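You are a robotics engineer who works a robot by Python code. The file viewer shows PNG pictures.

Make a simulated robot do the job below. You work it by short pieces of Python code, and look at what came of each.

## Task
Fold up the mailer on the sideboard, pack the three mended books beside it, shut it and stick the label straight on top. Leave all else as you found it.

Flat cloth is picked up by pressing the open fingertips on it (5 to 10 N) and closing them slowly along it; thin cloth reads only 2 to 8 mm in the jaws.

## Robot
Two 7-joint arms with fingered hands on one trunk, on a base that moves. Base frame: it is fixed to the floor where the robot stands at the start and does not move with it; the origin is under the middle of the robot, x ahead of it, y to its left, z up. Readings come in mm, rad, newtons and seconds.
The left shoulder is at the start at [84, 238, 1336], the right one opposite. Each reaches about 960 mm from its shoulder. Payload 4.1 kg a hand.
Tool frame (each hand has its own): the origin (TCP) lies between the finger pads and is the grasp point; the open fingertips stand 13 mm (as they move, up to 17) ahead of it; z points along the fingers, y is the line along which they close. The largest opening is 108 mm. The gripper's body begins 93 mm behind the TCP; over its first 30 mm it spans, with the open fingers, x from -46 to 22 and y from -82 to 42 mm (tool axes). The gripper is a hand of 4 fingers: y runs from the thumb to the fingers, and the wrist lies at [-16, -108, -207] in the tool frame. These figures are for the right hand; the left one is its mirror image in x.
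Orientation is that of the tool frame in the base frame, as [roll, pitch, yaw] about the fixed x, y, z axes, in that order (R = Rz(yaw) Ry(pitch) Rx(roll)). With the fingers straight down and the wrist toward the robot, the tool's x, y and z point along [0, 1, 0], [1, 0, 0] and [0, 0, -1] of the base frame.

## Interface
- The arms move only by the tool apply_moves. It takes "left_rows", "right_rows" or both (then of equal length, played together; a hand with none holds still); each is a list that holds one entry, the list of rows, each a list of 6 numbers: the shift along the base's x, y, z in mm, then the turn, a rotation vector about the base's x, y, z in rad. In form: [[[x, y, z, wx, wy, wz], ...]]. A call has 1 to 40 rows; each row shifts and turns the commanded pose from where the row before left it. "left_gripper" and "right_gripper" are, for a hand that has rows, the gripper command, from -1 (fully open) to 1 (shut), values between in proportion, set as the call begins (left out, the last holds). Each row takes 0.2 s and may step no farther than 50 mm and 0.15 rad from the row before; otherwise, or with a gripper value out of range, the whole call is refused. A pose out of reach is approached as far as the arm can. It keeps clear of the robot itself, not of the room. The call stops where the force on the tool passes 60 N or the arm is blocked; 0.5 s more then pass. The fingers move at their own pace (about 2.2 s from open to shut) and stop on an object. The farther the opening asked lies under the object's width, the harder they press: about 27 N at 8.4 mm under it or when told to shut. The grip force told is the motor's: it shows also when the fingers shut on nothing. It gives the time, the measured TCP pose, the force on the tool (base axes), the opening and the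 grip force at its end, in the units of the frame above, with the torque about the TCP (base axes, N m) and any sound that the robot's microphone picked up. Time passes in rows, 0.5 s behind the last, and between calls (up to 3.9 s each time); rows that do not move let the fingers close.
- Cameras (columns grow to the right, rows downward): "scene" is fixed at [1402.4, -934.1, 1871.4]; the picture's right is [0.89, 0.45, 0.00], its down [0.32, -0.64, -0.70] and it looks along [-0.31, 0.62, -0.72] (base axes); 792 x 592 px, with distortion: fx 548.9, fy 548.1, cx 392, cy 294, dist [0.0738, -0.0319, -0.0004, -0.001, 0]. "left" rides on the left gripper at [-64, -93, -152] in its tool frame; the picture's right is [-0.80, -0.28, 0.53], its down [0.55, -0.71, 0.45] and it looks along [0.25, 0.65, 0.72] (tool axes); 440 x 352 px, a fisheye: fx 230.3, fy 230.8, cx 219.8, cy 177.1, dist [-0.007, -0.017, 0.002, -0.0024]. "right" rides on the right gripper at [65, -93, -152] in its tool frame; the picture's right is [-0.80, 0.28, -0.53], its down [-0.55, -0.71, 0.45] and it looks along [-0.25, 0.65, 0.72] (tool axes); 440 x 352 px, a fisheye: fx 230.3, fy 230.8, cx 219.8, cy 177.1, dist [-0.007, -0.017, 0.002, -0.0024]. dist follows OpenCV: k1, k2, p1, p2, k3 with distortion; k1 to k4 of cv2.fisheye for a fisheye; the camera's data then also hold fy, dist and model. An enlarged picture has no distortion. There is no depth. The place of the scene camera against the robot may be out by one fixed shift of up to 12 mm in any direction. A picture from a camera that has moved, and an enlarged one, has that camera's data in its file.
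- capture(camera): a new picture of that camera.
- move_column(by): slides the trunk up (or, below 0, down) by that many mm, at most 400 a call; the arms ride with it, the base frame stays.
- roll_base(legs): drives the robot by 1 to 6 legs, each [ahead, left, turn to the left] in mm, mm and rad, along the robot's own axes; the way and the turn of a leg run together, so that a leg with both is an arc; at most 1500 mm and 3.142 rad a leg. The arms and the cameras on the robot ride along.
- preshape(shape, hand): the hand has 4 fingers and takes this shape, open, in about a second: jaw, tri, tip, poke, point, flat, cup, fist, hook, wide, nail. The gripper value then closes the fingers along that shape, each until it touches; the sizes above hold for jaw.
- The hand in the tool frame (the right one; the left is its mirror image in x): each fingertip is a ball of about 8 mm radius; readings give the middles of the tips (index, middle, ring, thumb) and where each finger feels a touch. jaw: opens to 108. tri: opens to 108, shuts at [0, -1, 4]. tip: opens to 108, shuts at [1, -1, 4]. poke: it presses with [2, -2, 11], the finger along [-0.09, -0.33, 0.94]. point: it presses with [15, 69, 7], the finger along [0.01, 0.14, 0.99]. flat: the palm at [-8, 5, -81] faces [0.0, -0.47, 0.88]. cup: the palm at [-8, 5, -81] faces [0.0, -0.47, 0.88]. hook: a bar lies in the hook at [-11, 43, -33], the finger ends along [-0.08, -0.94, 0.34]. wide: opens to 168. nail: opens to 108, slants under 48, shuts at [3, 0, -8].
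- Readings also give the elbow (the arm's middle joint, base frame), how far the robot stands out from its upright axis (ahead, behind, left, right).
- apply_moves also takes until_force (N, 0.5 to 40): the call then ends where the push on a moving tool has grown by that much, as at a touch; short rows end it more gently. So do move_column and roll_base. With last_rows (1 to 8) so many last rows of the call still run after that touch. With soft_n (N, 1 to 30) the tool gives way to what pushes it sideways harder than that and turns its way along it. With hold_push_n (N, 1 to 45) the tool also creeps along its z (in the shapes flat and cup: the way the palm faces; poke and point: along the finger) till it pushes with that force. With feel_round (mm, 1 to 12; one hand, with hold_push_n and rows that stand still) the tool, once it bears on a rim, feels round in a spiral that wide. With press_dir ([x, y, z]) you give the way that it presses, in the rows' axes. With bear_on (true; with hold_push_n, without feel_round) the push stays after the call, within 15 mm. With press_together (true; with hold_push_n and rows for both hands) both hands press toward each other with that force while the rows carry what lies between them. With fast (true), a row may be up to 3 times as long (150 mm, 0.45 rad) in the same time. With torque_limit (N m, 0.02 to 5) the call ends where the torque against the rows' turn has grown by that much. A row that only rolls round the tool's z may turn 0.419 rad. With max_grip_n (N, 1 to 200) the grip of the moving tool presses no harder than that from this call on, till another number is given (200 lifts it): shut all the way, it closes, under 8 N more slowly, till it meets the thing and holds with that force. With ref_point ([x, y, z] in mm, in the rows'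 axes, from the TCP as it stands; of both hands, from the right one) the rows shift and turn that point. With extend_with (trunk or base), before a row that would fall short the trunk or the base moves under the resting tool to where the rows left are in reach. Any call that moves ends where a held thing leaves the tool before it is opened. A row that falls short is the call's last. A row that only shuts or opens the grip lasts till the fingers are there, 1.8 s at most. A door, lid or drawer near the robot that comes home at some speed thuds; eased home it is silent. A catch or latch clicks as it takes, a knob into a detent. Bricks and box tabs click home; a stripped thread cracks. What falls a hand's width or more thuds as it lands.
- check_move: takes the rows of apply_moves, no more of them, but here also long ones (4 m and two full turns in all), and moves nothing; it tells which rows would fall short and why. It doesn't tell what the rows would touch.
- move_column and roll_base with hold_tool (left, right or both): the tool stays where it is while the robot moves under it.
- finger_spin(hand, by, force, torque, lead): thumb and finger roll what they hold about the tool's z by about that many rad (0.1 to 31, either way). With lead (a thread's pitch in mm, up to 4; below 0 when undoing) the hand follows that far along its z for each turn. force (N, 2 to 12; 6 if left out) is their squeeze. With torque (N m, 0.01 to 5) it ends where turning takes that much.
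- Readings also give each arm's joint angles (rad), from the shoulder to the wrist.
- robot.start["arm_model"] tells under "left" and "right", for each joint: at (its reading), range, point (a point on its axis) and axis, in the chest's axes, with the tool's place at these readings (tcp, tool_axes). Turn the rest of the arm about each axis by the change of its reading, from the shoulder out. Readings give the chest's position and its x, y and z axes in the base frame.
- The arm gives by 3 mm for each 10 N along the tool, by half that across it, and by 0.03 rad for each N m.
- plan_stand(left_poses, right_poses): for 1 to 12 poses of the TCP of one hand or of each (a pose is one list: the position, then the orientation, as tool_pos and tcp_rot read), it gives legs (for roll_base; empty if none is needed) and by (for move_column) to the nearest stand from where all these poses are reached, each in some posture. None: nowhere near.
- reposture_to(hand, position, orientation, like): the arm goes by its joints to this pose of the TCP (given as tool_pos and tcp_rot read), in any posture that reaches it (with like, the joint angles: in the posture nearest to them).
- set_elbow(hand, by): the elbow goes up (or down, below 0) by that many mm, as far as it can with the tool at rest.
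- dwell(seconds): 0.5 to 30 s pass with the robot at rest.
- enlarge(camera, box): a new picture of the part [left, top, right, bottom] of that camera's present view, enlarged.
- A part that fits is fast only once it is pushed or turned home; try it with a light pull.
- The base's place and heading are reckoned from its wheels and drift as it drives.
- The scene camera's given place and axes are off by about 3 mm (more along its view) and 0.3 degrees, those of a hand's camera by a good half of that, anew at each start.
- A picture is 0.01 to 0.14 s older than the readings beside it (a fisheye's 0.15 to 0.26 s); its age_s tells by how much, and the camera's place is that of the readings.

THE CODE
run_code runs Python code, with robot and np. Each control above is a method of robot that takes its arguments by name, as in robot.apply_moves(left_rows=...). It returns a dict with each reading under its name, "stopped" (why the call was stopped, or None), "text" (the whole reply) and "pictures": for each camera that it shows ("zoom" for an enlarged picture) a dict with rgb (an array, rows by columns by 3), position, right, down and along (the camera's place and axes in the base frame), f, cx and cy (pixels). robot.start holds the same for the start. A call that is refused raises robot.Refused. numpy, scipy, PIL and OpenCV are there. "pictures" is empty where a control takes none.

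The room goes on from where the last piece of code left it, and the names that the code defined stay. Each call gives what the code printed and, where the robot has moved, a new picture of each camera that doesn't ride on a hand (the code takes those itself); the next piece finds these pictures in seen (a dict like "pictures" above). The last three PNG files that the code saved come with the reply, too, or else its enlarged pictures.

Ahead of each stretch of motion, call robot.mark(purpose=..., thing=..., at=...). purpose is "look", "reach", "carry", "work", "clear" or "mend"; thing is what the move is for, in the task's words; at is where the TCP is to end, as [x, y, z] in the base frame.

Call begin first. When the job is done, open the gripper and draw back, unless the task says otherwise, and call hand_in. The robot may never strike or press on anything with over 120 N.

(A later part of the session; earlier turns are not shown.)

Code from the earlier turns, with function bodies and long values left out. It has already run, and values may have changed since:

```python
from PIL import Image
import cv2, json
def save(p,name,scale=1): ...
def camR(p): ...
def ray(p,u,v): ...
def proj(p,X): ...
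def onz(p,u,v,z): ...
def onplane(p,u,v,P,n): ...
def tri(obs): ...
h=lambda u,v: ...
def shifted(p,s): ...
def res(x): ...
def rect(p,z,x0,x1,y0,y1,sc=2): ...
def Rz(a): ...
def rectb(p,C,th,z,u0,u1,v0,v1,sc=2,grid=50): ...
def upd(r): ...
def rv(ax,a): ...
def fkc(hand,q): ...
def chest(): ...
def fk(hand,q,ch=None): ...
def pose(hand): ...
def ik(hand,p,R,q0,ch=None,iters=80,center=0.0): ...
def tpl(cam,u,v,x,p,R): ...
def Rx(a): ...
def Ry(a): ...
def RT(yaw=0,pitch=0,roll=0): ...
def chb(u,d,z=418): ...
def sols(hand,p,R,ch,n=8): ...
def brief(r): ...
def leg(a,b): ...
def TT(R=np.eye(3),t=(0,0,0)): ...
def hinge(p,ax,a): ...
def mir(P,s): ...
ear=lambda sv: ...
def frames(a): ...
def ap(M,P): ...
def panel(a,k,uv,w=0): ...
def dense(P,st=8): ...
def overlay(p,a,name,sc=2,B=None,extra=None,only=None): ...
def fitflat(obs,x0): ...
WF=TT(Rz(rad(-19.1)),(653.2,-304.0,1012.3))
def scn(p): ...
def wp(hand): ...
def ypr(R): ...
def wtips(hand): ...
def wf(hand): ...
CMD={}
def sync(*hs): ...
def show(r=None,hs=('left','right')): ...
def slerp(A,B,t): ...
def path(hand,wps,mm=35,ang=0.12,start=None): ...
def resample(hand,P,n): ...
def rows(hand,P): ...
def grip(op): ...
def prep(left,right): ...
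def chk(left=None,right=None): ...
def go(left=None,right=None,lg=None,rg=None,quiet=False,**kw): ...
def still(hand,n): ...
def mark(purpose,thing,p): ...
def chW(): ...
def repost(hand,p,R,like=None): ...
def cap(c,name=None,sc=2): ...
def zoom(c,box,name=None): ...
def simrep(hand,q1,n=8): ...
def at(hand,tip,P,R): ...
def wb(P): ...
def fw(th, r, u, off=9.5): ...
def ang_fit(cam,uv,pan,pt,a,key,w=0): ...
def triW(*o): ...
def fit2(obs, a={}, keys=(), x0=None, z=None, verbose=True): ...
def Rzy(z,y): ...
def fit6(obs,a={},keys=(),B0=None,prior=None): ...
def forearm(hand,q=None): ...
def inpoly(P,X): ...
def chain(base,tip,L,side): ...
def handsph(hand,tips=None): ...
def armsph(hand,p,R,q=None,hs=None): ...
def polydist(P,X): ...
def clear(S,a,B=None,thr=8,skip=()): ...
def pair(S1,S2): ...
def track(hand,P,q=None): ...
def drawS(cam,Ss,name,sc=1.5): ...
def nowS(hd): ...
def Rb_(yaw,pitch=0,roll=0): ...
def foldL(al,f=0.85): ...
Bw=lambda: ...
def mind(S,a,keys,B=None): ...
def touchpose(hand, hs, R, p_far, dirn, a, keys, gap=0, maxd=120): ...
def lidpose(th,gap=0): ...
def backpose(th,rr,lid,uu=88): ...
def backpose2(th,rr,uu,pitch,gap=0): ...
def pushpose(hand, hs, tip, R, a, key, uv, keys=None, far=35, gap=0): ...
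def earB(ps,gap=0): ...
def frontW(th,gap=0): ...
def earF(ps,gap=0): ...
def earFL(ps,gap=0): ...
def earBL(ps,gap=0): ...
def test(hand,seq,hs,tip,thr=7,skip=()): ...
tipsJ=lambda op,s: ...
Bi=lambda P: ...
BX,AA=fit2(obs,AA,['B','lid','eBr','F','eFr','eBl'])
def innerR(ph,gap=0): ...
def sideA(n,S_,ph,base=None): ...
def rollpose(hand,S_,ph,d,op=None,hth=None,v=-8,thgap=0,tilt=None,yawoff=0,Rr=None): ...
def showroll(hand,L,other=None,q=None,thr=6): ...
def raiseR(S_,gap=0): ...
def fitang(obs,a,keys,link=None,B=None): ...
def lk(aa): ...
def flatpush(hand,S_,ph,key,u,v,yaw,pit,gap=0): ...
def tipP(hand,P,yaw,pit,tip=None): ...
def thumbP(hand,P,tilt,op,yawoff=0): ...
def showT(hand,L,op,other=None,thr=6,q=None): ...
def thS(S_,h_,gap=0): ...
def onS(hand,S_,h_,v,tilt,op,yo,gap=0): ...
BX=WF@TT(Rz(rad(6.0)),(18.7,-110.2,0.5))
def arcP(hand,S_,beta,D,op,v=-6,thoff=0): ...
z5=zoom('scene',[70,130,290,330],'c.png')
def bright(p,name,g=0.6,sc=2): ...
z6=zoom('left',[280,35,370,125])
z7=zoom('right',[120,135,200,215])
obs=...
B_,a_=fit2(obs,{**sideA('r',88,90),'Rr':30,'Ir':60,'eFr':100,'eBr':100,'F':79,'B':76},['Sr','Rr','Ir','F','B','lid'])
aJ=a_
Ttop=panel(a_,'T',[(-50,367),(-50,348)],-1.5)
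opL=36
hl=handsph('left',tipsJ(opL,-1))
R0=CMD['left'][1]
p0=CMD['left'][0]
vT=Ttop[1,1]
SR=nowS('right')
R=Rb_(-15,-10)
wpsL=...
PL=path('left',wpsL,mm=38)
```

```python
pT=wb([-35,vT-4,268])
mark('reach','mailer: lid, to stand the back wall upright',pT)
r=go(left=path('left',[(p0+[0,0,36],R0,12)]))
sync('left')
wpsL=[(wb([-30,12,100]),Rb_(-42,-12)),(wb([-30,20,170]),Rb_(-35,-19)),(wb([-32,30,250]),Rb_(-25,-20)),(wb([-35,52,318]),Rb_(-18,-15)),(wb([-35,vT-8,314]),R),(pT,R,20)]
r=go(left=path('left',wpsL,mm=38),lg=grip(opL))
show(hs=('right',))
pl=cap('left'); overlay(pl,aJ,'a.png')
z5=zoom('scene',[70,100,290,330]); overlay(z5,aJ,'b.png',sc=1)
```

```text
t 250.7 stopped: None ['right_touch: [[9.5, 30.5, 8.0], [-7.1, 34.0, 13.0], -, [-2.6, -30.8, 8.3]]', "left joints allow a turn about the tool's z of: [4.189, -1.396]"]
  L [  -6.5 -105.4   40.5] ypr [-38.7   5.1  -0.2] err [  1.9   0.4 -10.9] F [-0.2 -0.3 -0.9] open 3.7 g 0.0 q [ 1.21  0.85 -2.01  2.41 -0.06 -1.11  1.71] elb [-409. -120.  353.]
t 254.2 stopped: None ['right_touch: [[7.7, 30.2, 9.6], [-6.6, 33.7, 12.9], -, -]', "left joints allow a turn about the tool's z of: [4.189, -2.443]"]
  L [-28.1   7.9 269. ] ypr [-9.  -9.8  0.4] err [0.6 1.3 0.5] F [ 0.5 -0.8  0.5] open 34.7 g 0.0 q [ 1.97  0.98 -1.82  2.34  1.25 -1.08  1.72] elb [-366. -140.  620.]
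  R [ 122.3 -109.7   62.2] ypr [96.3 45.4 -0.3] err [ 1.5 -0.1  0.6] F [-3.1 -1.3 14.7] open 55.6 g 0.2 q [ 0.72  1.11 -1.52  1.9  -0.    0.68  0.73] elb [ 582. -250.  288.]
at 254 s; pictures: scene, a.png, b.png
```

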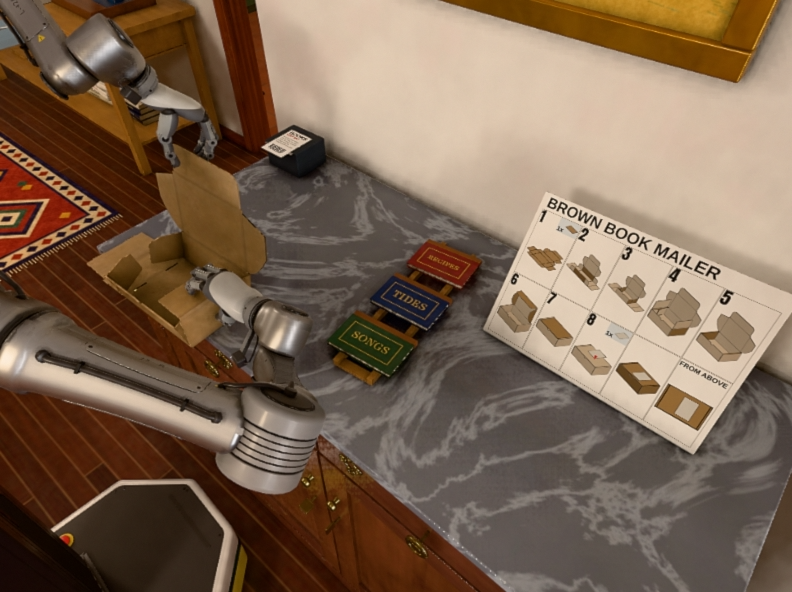

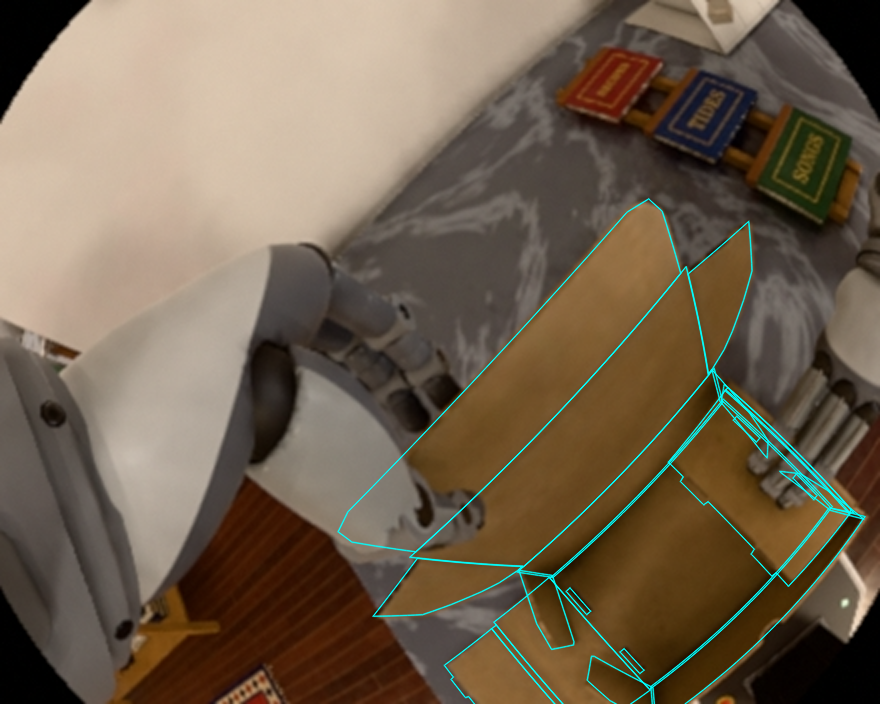

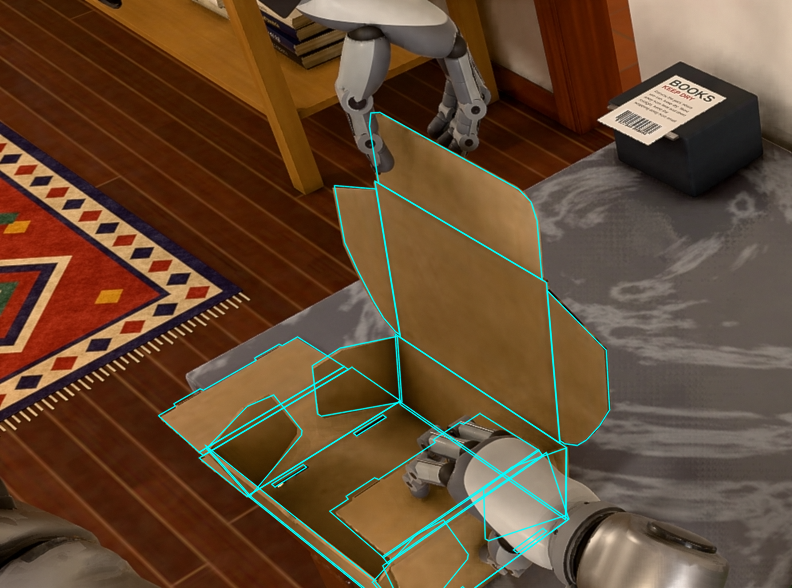

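```python
pT2=wb([-35,48,271]); R2=Rb_(-12,-16)
mark('work','mailer: stand the back wall upright',pT2)
r=go(left=path('left',[(pT2,R2)],mm=10))
show(hs=('right',))
print(Bi(wtips('right')).round())
aK={**aJ,'B':87,'lid':7,'F':84}
pl=cap('left'); overlay(pl,aK,'a.png')
z5=zoom('scene',[70,100,290,350]); overlay(z5,aK,'b.png',sc=1)
z4=zoom('right',[90,110,250,270]); overlay(z4,aK,'c.png')
```

```text
t 257.0 stopped: None ['right_touch: [-, [-9.3, 29.4, 8.3], -, [-3.2, -28.8, 8.2]]', "left joints allow a turn about the tool's z of: [4.538, -2.269]"]
  L [-22.1 -65.4 273.3] ypr [ -6.1 -15.9   0.4] err [-1.   0.7  1.8] F [-1.  -0.2 -0.1] open 34.4 g 0.0 q [ 2.02  0.97 -1.76  2.48  1.4  -1.14  1.84] elb [-362. -146.  630.]
  R [ 124.1 -107.7   57.1] ypr [96.1 44.4 -0.1] err [ 3.3  1.9 -4.5] F [ 0.3 -0.1  1. ] open 54.8 g 0.0 q [ 0.72  1.11 -1.53  1.9  -0.01  0.67  0.74] elb [ 582. -250.  288.]
[[ 77. -17.  78.]
 [ 75.   0.  78.]
 [ 78.  18.  83.]
 [128.  -6.  29.]]
at 257 s; pictures: scene, a.png, b.png, c.png
```

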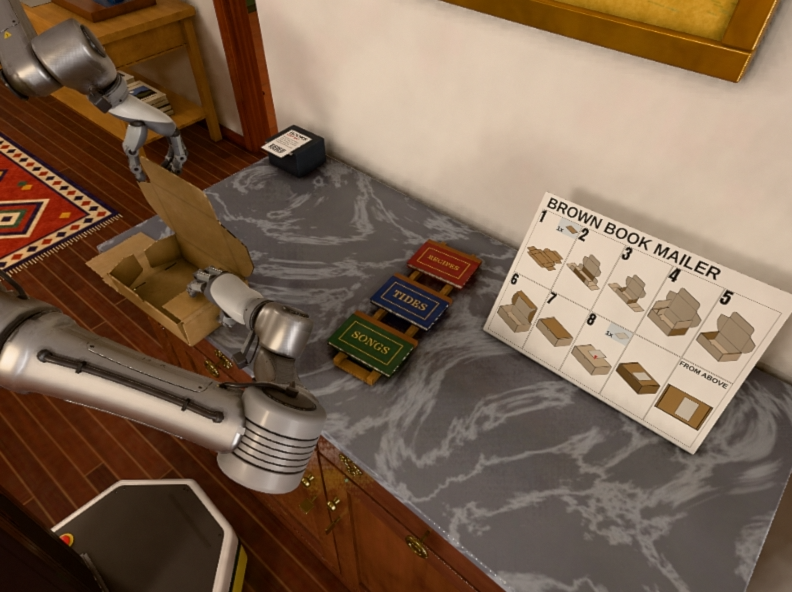

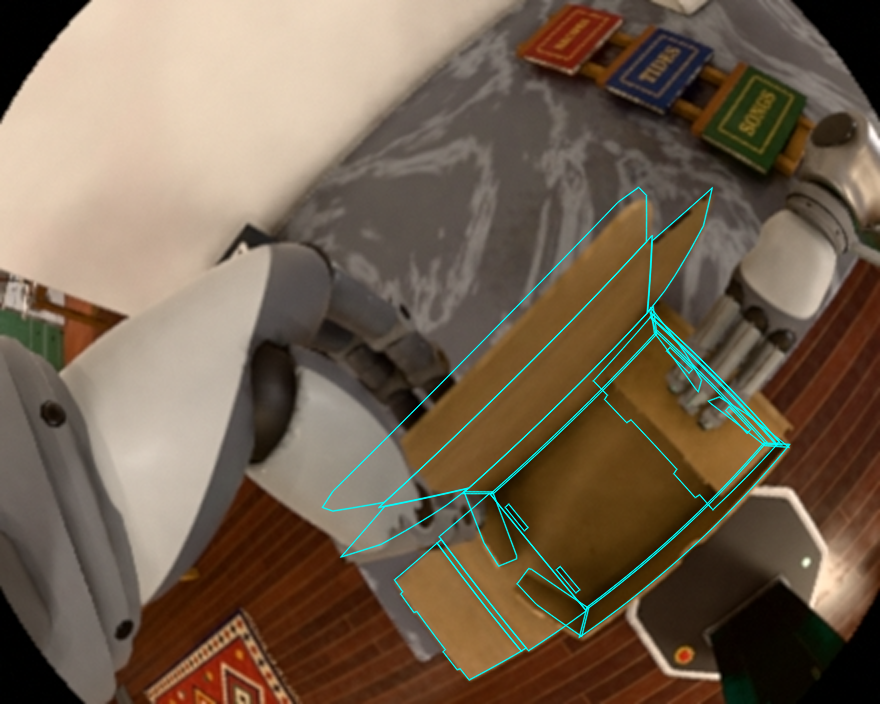

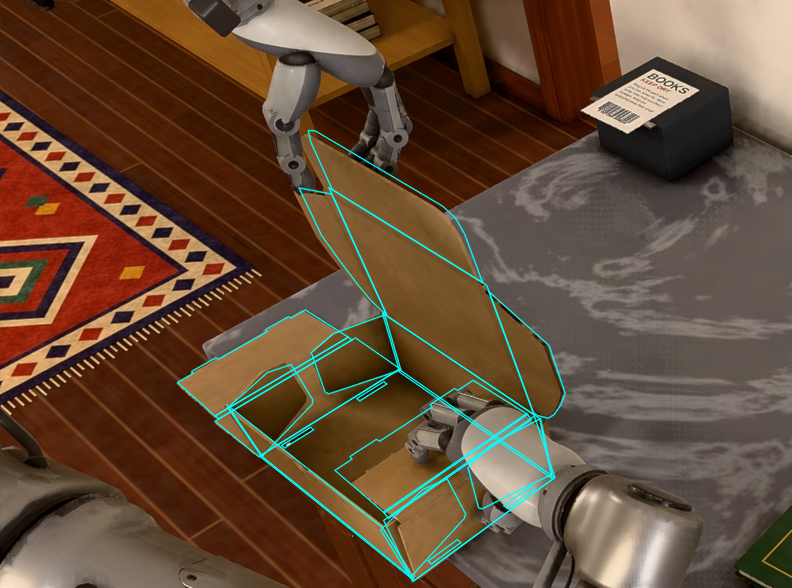

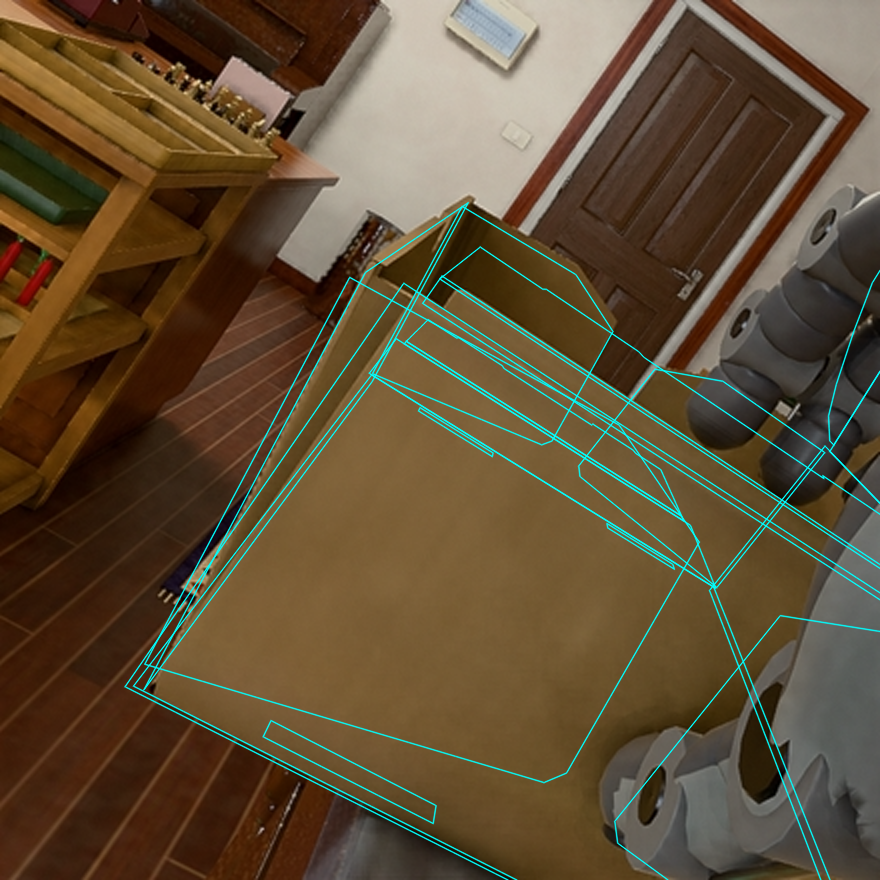

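```python
def ftP(hand,F,T,v=-6):
    F=np.array(F,float); T=np.array(T,float); op=np.linalg.norm(F-T)-16.5
    return thumbP(hand,(T[0],v,T[1]),np.degrees(np.arctan2(F[1]-T[1],T[0]-F[0])),op,0),op
sync('right')
P1,o1=ftP('right',(67,64),(127,23)); P2,o2=ftP('right',(72,42),(126.5,24)); print(o1,o2)
mark('work','mailer: roll the right side wall over',P2[0])
r=go(right=path('right',[P1],mm=6,ang=0.06),until_force=20)
if not r['stopped']:
    r=go(right=path('right',[P2],mm=8,ang=0.09),rg=grip(o2))
print(Bi(wtips('right')).round())
aK={**aJ,'B':88,'lid':7,'F':88,'Sr':89,'Rr':60,'Ir':80,'eFr':90,'eBr':90}
pl=cap('left'); overlay(pl,aK,'a.png')
z5=zoom('scene',[110,220,260,360]); overlay(z5,aK,'b.png',sc=1)
z4=zoom('right',[90,80,290,280]); overlay(z4,aK,'c.png')
```

```text
56.17048919609665 40.89555731936053
t 258.1 stopped: None ['right_touch: [[10.1, 29.7, 9.1], [-10.3, 30.1, 7.9], -, -]', "right joints allow a turn about the tool's z of: [2.967, -4.363]"]
  R [ 116.6 -109.8   46.5] ypr [96.  34.4  0.1] err [-1.  -0.8 -0.1] F [-0.3 -0.5  1.2] open 55.8 g 0.1 q [ 0.85  1.12 -1.63  1.96 -0.1   0.49  0.86] elb [ 576. -230.  315.]
t 259.4 stopped: None ['right_touch: [[8.1, 25.0, 6.7], [-9.9, 25.2, 7.3], -, [-2.1, -20.2, 4.8]]', "right joints allow a turn about the tool's z of: [2.793, -4.538]"]
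  R [ 119.  -107.2   36.3] ypr [95.9 18.4  0. ] err [ 0.1  0.5 -0.1] F [ 0.3 -0.1  0.5] open 43.7 g 5.4 q [ 1.15  1.1  -1.91  2.04 -0.24  0.25  1.09] elb [ 553. -178.  379.]
[[ 70. -15.  42.]
 [ 70.   2.  42.]
 [ 71.  19.  45.]
 [124.  -5.  24.]]
at 259 s; pictures: scene, a.png, b.png, c.png
```

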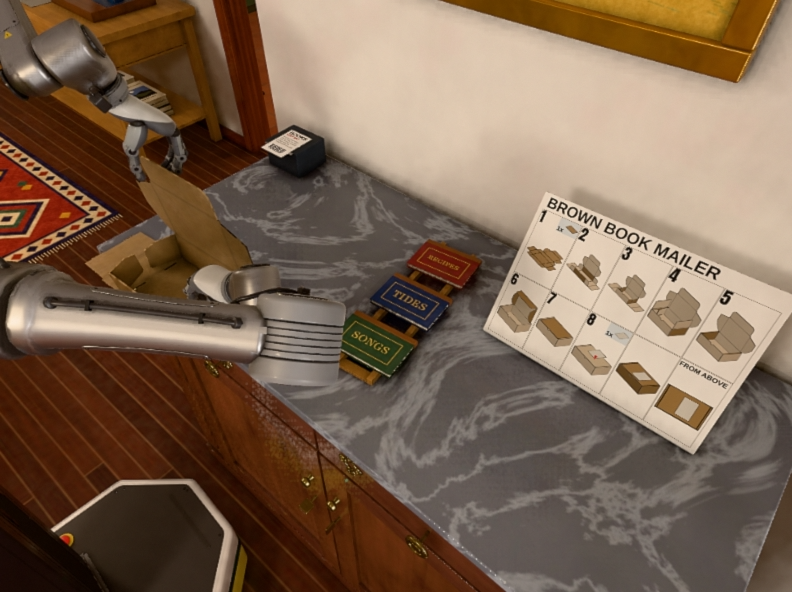

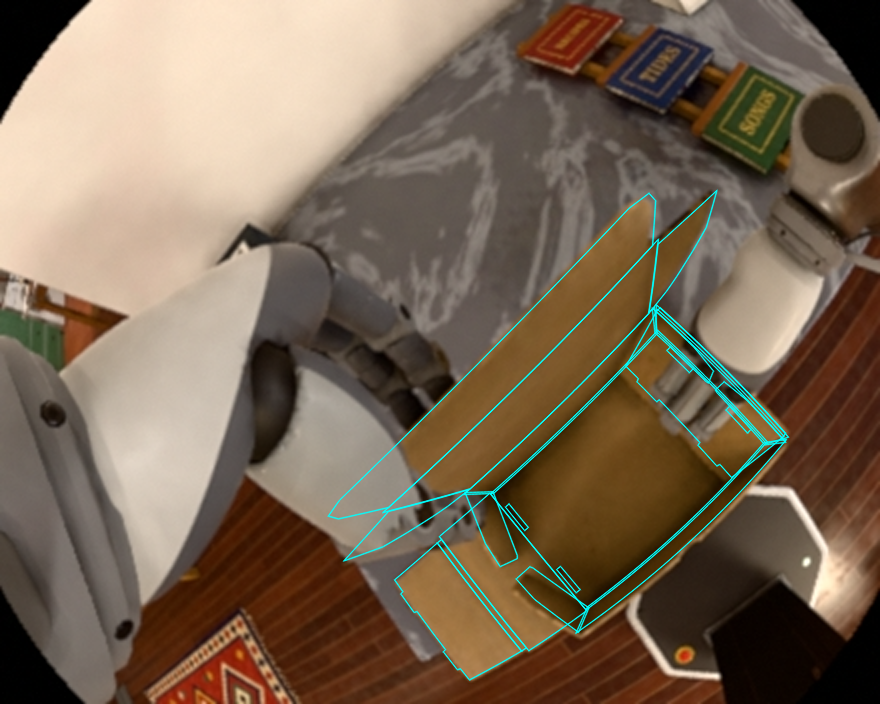

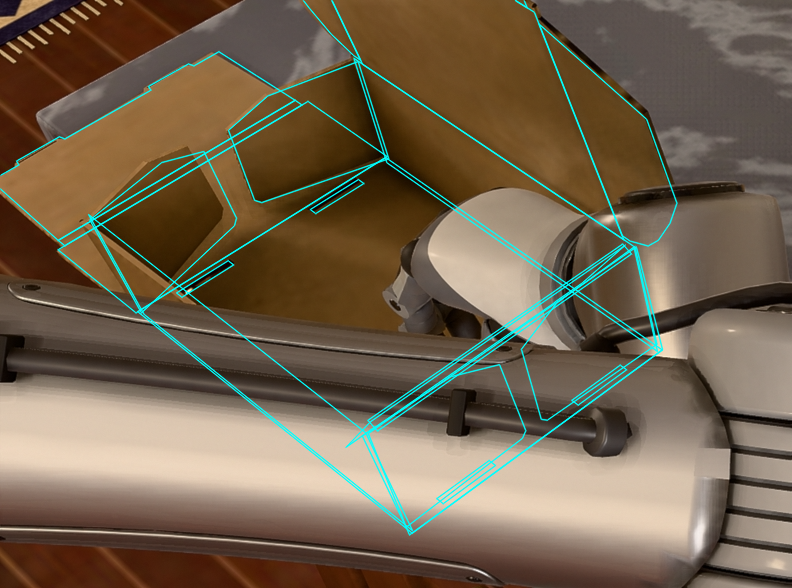

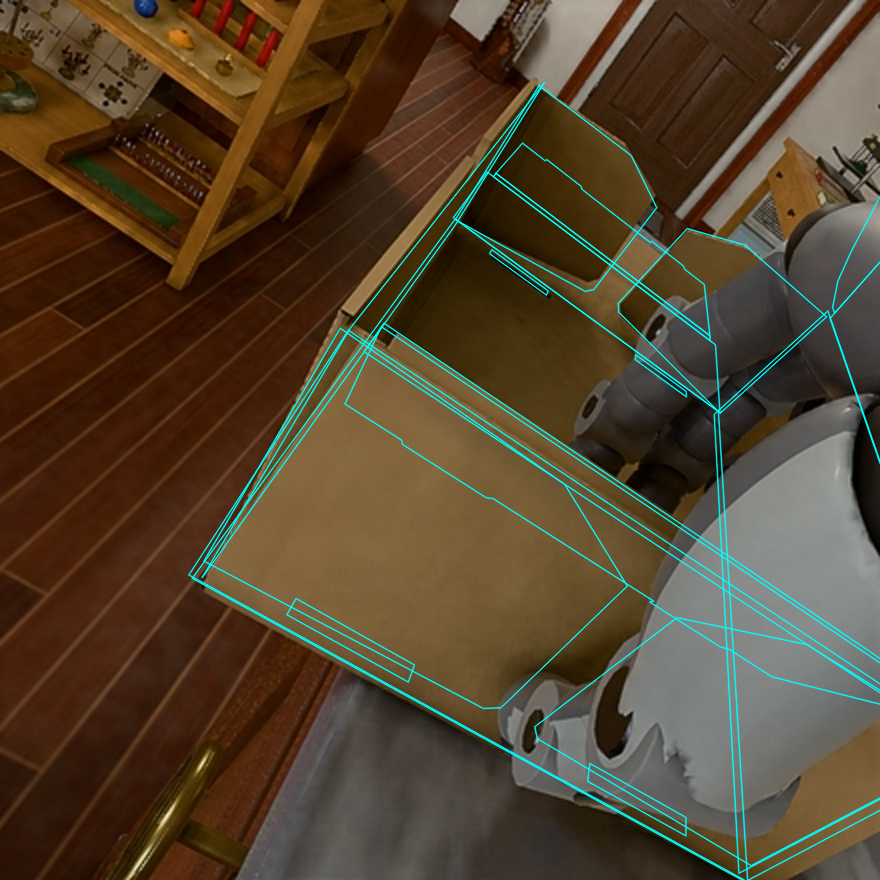

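```python
P3,o3=ftP('right',(101,23),(126,22)); print(o3)
mark('work','mailer: press the right inner wall against the ears',P3[0])
r=go(right=path('right',[P3],mm=6,ang=0.08)+[P3]*3,rg=1,max_grip_n=22)
print(Bi(wtips('right')).round())
aK={**aJ,'B':88,'lid':7,'F':88,'Sr':90,'Rr':90,'Ir':90,'eFr':90,'eBr':90}
pl=zoom('left',[270,130,410,270]); overlay(pl,aK,'a.png'); bright(pl,'b.png')
z4=zoom('right',[90,80,290,280]); overlay(z4,aK,'c.png')
```

```text
8.519992006393608
t 261.3 stopped: None ['left_mean force: [0.05, 0.02, 0.17]', 'right_mean force: [-1.85, -0.41, 5.94]', 'right_touch: [[9.4, 15.2, 5.3], [-10.1, 15.2, 5.2], [-26.6, 15.3, 1.1], [-0.3, -8.9, 2.2]]', "right joints allow a turn about the tool's z of: [2.443, -2.967]"]
  R [ 129.6 -104.4   28.1] ypr [95.7  2.6  0.1] err [-2.4 -0.5  2.1] F [-1.8 -0.6  6.1] open 26.0 g 20.1 q [ 1.5   0.97 -2.27  2.08 -0.27  0.06  1.3 ] elb [ 489. -123.  460.]
[[ 91. -14.  25.]
 [ 90.   4.  24.]
 [ 90.  22.  29.]
 [125.  -6.  25.]]
at 261 s; pictures: scene, a.png, b.png, c.png
```

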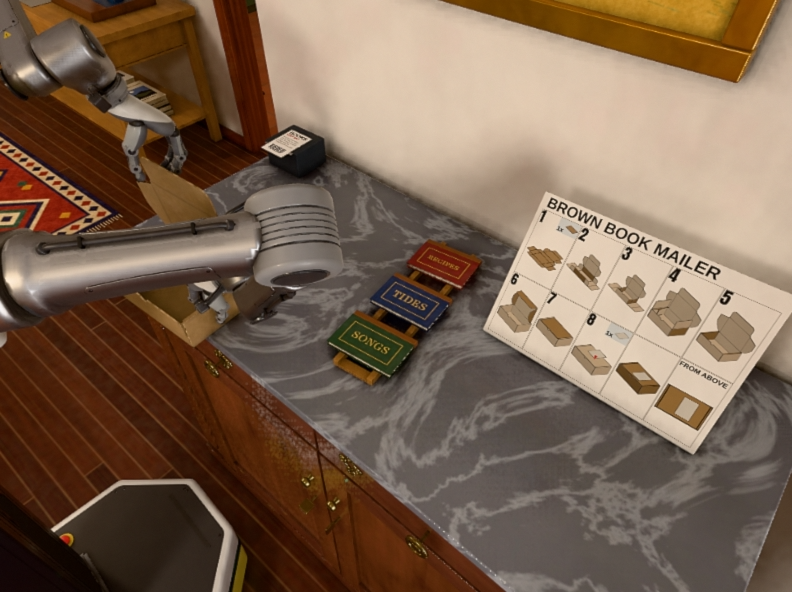

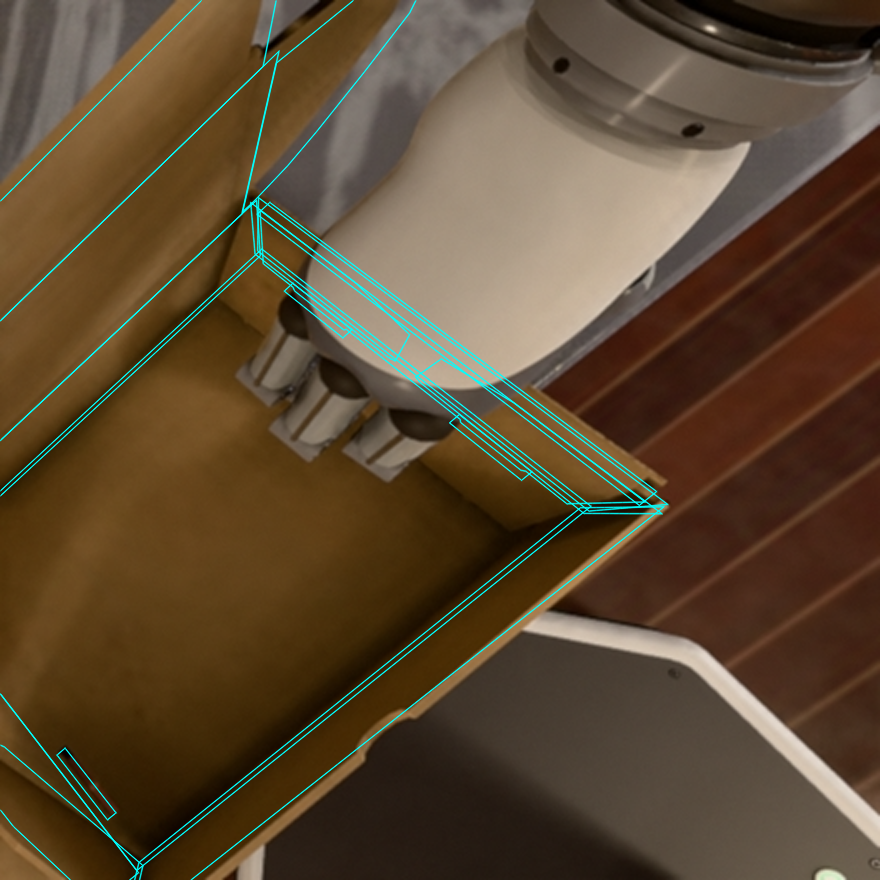

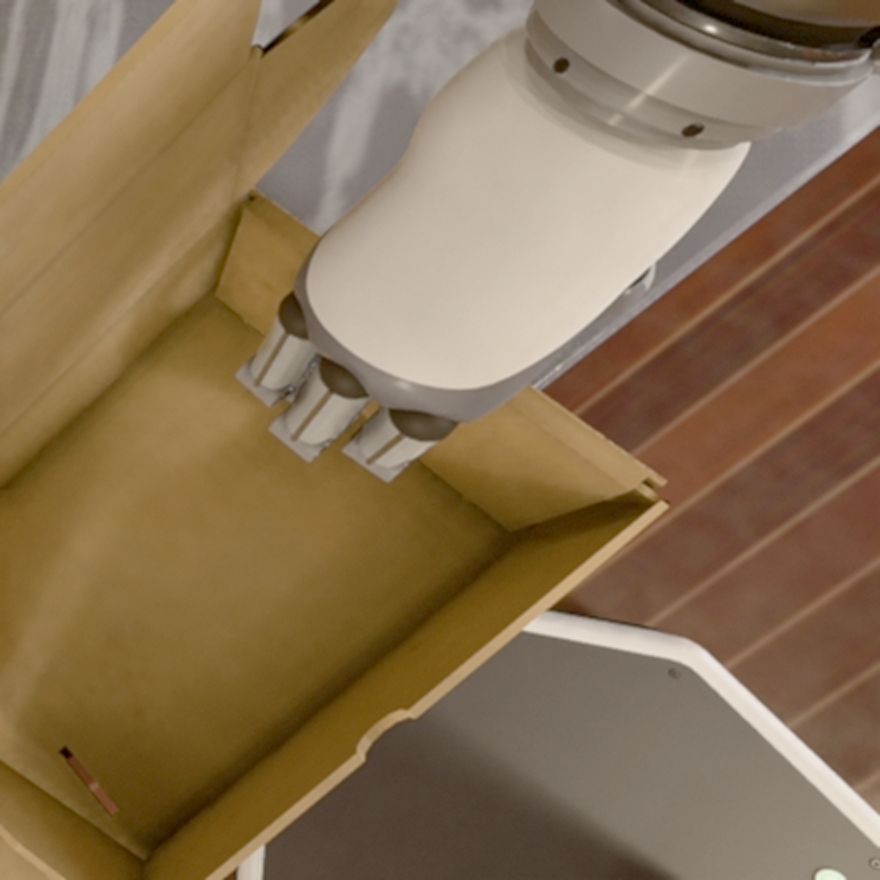

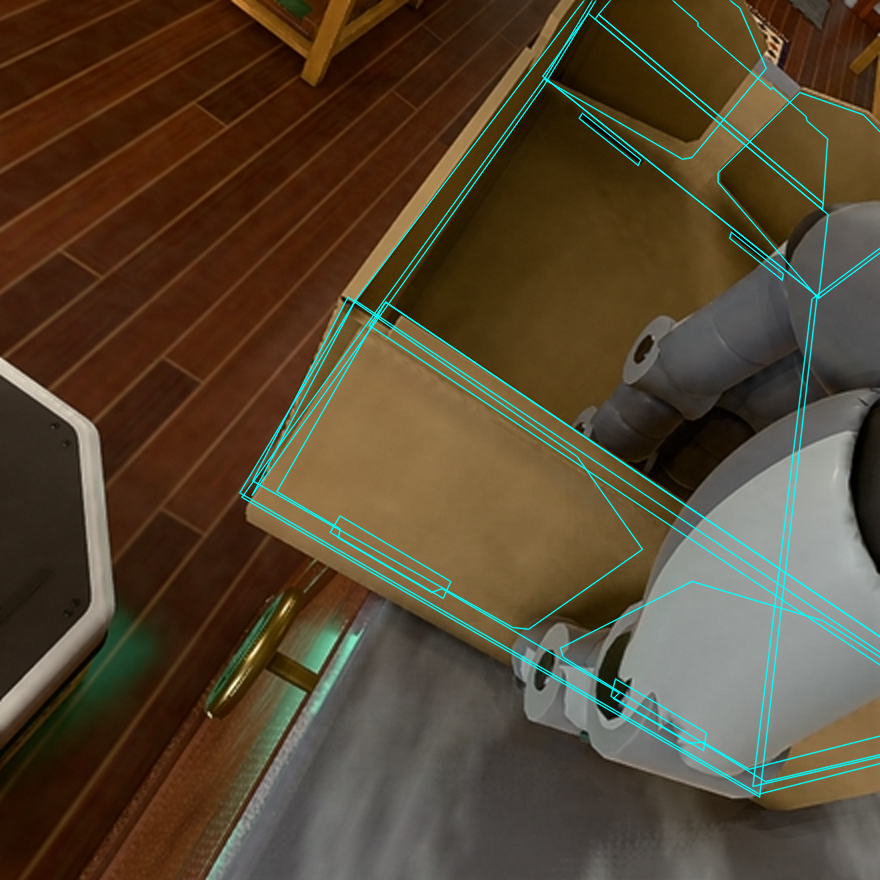

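```python
sync('right'); p,Rr_=CMD['right']; th_=wtips('right')[3]
Rn=Rb_(90,11); pn=th_+Rn@Rr_.T@(p-th_)+Bw()[:3,:3]@[4,0,0]
r=go(right=path('right',[(pn,Rn)],mm=3,ang=0.04)+[(pn,Rn)]*3,rg=1,max_grip_n=200)
print(r['text'][-400:]); print(Bi(wtips('right')).round())
pl=zoom('left',[270,130,410,270]); bright(pl,'b.png')
z4=zoom('right',[90,80,290,280]); overlay(z4,aK,'c.png')
```

```text
t 264.0 stopped: None ['left_mean force: [0.12, 0.05, -0.06]', 'right_mean force: [-0.33, 0.0, 0.56]', 'right_touch: [[8.3, 7.7, 3.8], [-10.6, 8.2, 1.9], [-27.1, 7.7, -1.3], [1.6, -1.6, 2.2]]', "right joints allow a turn about the tool's z of: [2.618, -4.538]"]
  R [ 136.4 -103.8   26.8] ypr [96.3 10.7  0.1] err [ 2.2  0.3 -3.4] F [-0.5 -1.1  0.1] open 11.9 g 26.7 q [ 1.31  1.08 -2.08  2.04 -0.28  0.19  1.18] elb [ 535. -158.  412.]
077, -2.08, 2.04, -0.278, 0.19, 1.176]
right_elbow: [1107.0, -628.1, 1424.4]
right joints allow a turn about the tool's z of: [2.618, -4.538]
trunk travel left (down, up): [-933.0, 7.0]
robot x, y, heading: [514.6, -811.8, 1.237]
stands out: [535.0, 289.0, 472.0, 584.0]
chest position: [517.3, -807.6, 1425.4]
chest axes: [[0.3279, 0.9447, -0.0038], [-0.9447, 0.3279, 0.0006], [0.0018, 0.0034, 1.0]]
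[[104. -15.  25.]
 [105.   4.  26.]
 [103.  21.  28.]
 [125.  -8.  24.]]
at 264 s; pictures: scene, b.png, c.png
```

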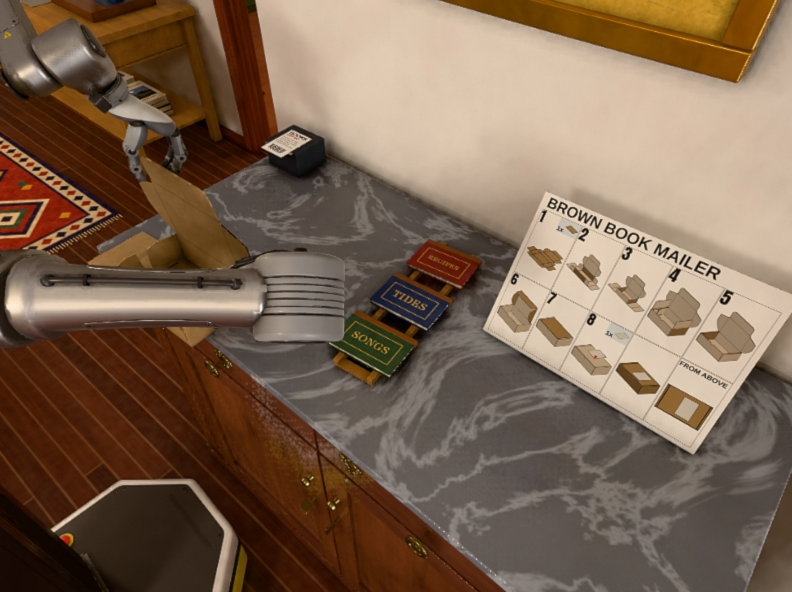

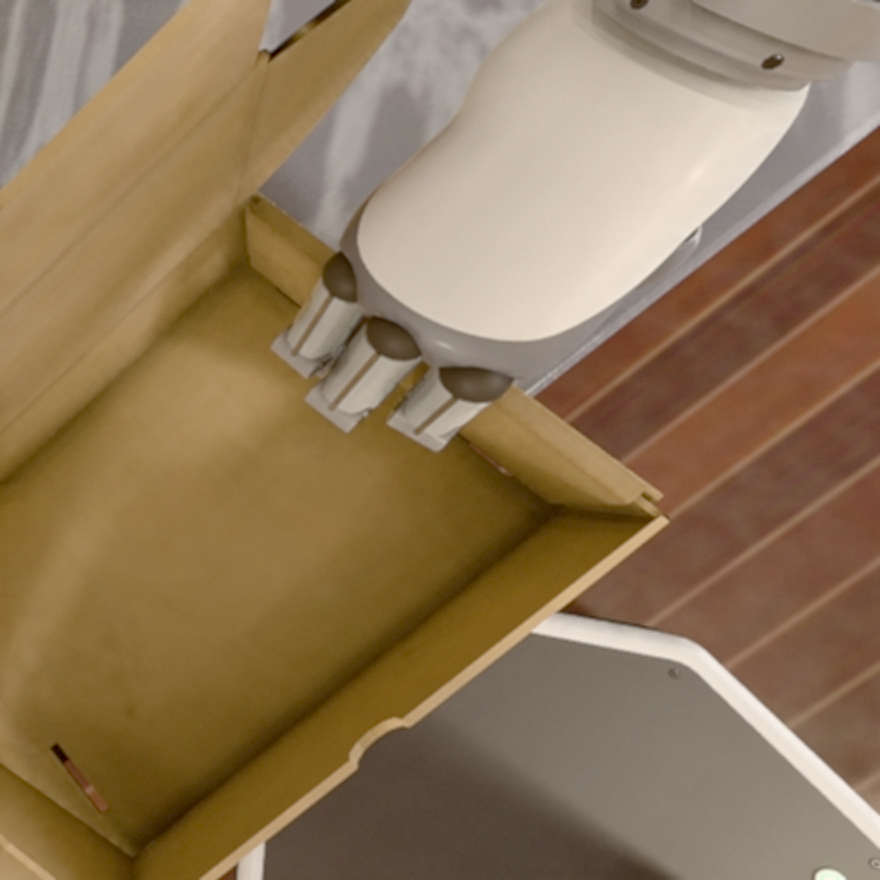

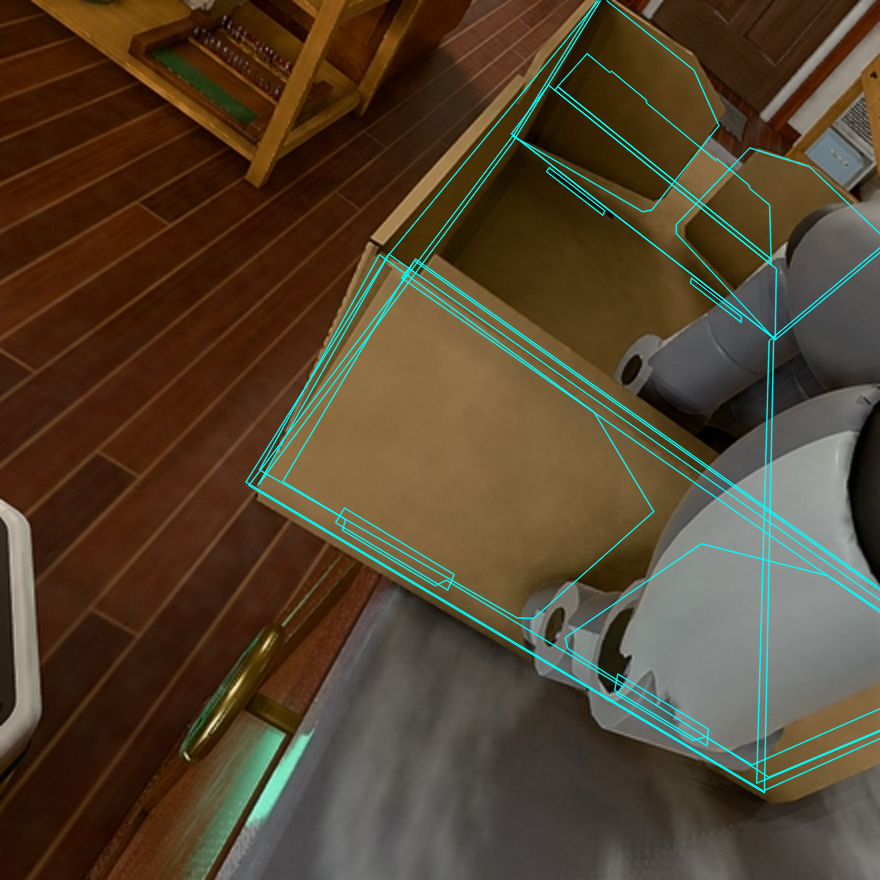

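```python
sync('right'); p,Rr_=CMD['right']; th_=wtips('right')[3]
Rn=Rb_(90,0); pn=th_+Rn@Rr_.T@(p-th_)+[0,0,-7]
mark('work','mailer: press the right tabs home',pn)
r=go(right=path('right',[(pn,Rn)],mm=2,ang=0.04)+[(pn,Rn)]*2)
print(Bi(wtips('right')).round())
pl=zoom('left',[330,190,390,250]); bright(pl,'b.png')
z4=zoom('right',[150,110,220,180]); bright(z4,'c.png')
```

```text
t 265.9 stopped: None ['left_mean force: [-0.1, -0.19, 0.08]', 'right_mean force: [1.94, 0.35, 17.71]', 'right_touch: [[7.0, 7.3, 2.5], [-10.4, 6.6, 2.2], [-27.5, 6.5, -1.1], [1.1, -2.6, 1.2]]', "right joints allow a turn about the tool's z of: [2.443, -3.665]", 'heard: click, click']
  R [ 136.2 -104.8   25.6] ypr [96.3  0.3 -0.2] err [ 0.1 -1.   7.1] F [ 1.9  0.7 17.5] open 12.4 g 26.7 q [ 1.55  0.95 -2.31  2.08 -0.27  0.04  1.31] elb [ 481. -114.  470.]
[[105. -14.  22.]
 [106.   3.  22.]
 [105.  20.  27.]
 [124.  -7.  24.]]
at 266 s; pictures: scene, b.png, c.png
```

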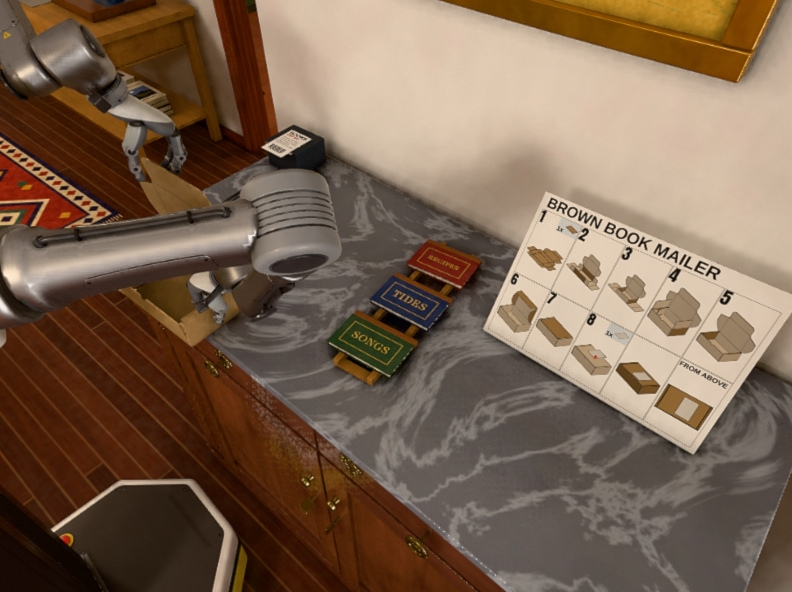

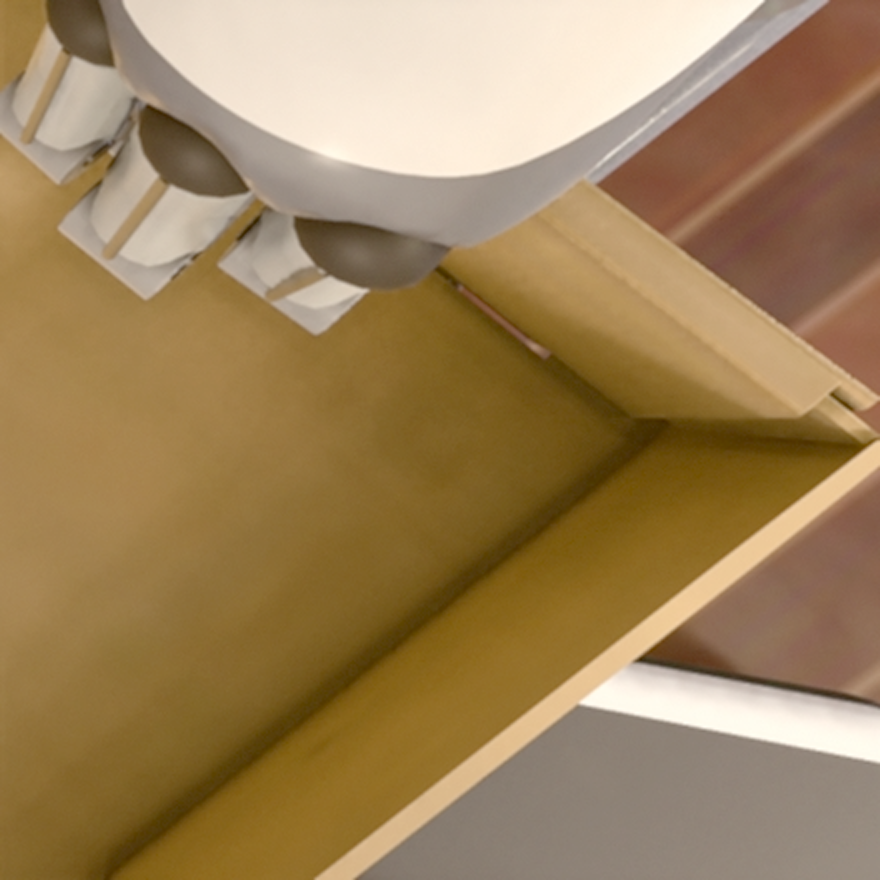

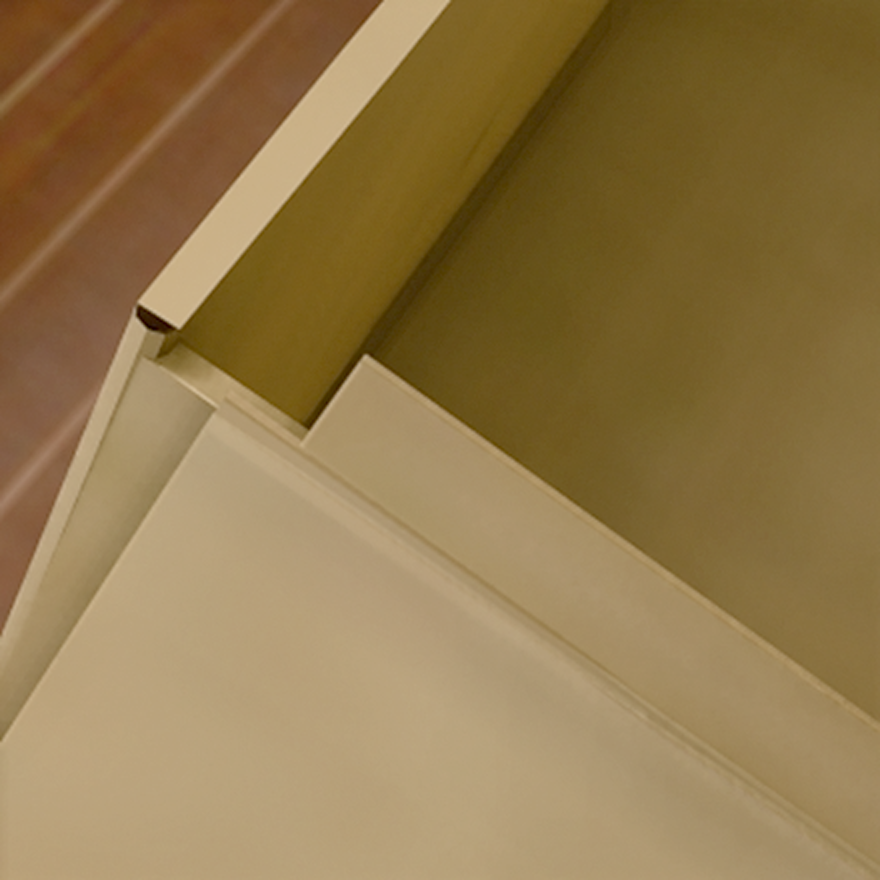

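```python
AA.update(F=85,B=86,lid=5,Sr=90,Rr=90,Ir=90,eFr=90,eBr=90,eFl=76,eBl=74)
pl=cap('left'); ps=cap('scene')
z8=zoom('left',[170,230,310,352]); overlay(z8,{**AA,'B':88,'lid':7},'a.png',extra=ap(WF,np.array([[-281,-176,-1.5],[-284,-140,-1.5],[-295,-30,-1.5],[-200,-170,-1.5]])))
def fingP(hand,F,tilt,op,v=-6,yawoff=0):
    s=1 if hand=='right' else -1; R=Rb_(s*(90-yawoff),tilt); T=np.array(tipsJ(op,s)); m=(T[0]+T[1])/2; m[0]=0
    return at(hand,m,wb([s*F[0],v,F[1]]),R),R
def flapF(S_,r=130): return panel({'Sr':S_},'Sr',[(116+r,0)],-11)[0][[0,2]]
BX0=BX.copy()
hl=handsph('left',tipsJ(56,-1))
for sh in[(-95,0),(-95,45)]:
    BX=BX0@TT(np.eye(3),(sh[0],sh[1],0)); print(sh,Bw()[:2,3])
    LL=[(fingP('left',(250,-30),85,56),sideA('l',0,0))]+[(fingP('left',flapF(S_),t,56),sideA('l',S_,0)) for S_,t in[(0,85),(10,83),(25,78),(40,72),(55,67),(70,64),(88,62)]]
    so=sols('left',*LL[0][0],chW(),n=10); print([(round(m,2),q,e.round()) for m,q,e in so[:4]])
    if so: showT('left',LL,56,q=so[0][1],thr=12)
BX=BX0
```

```text
(-95, 0) [ -75.78 -120.13]
[]
(-95, 45) [-80.48 -75.38]
[]
at 266 s; pictures: a.png
```

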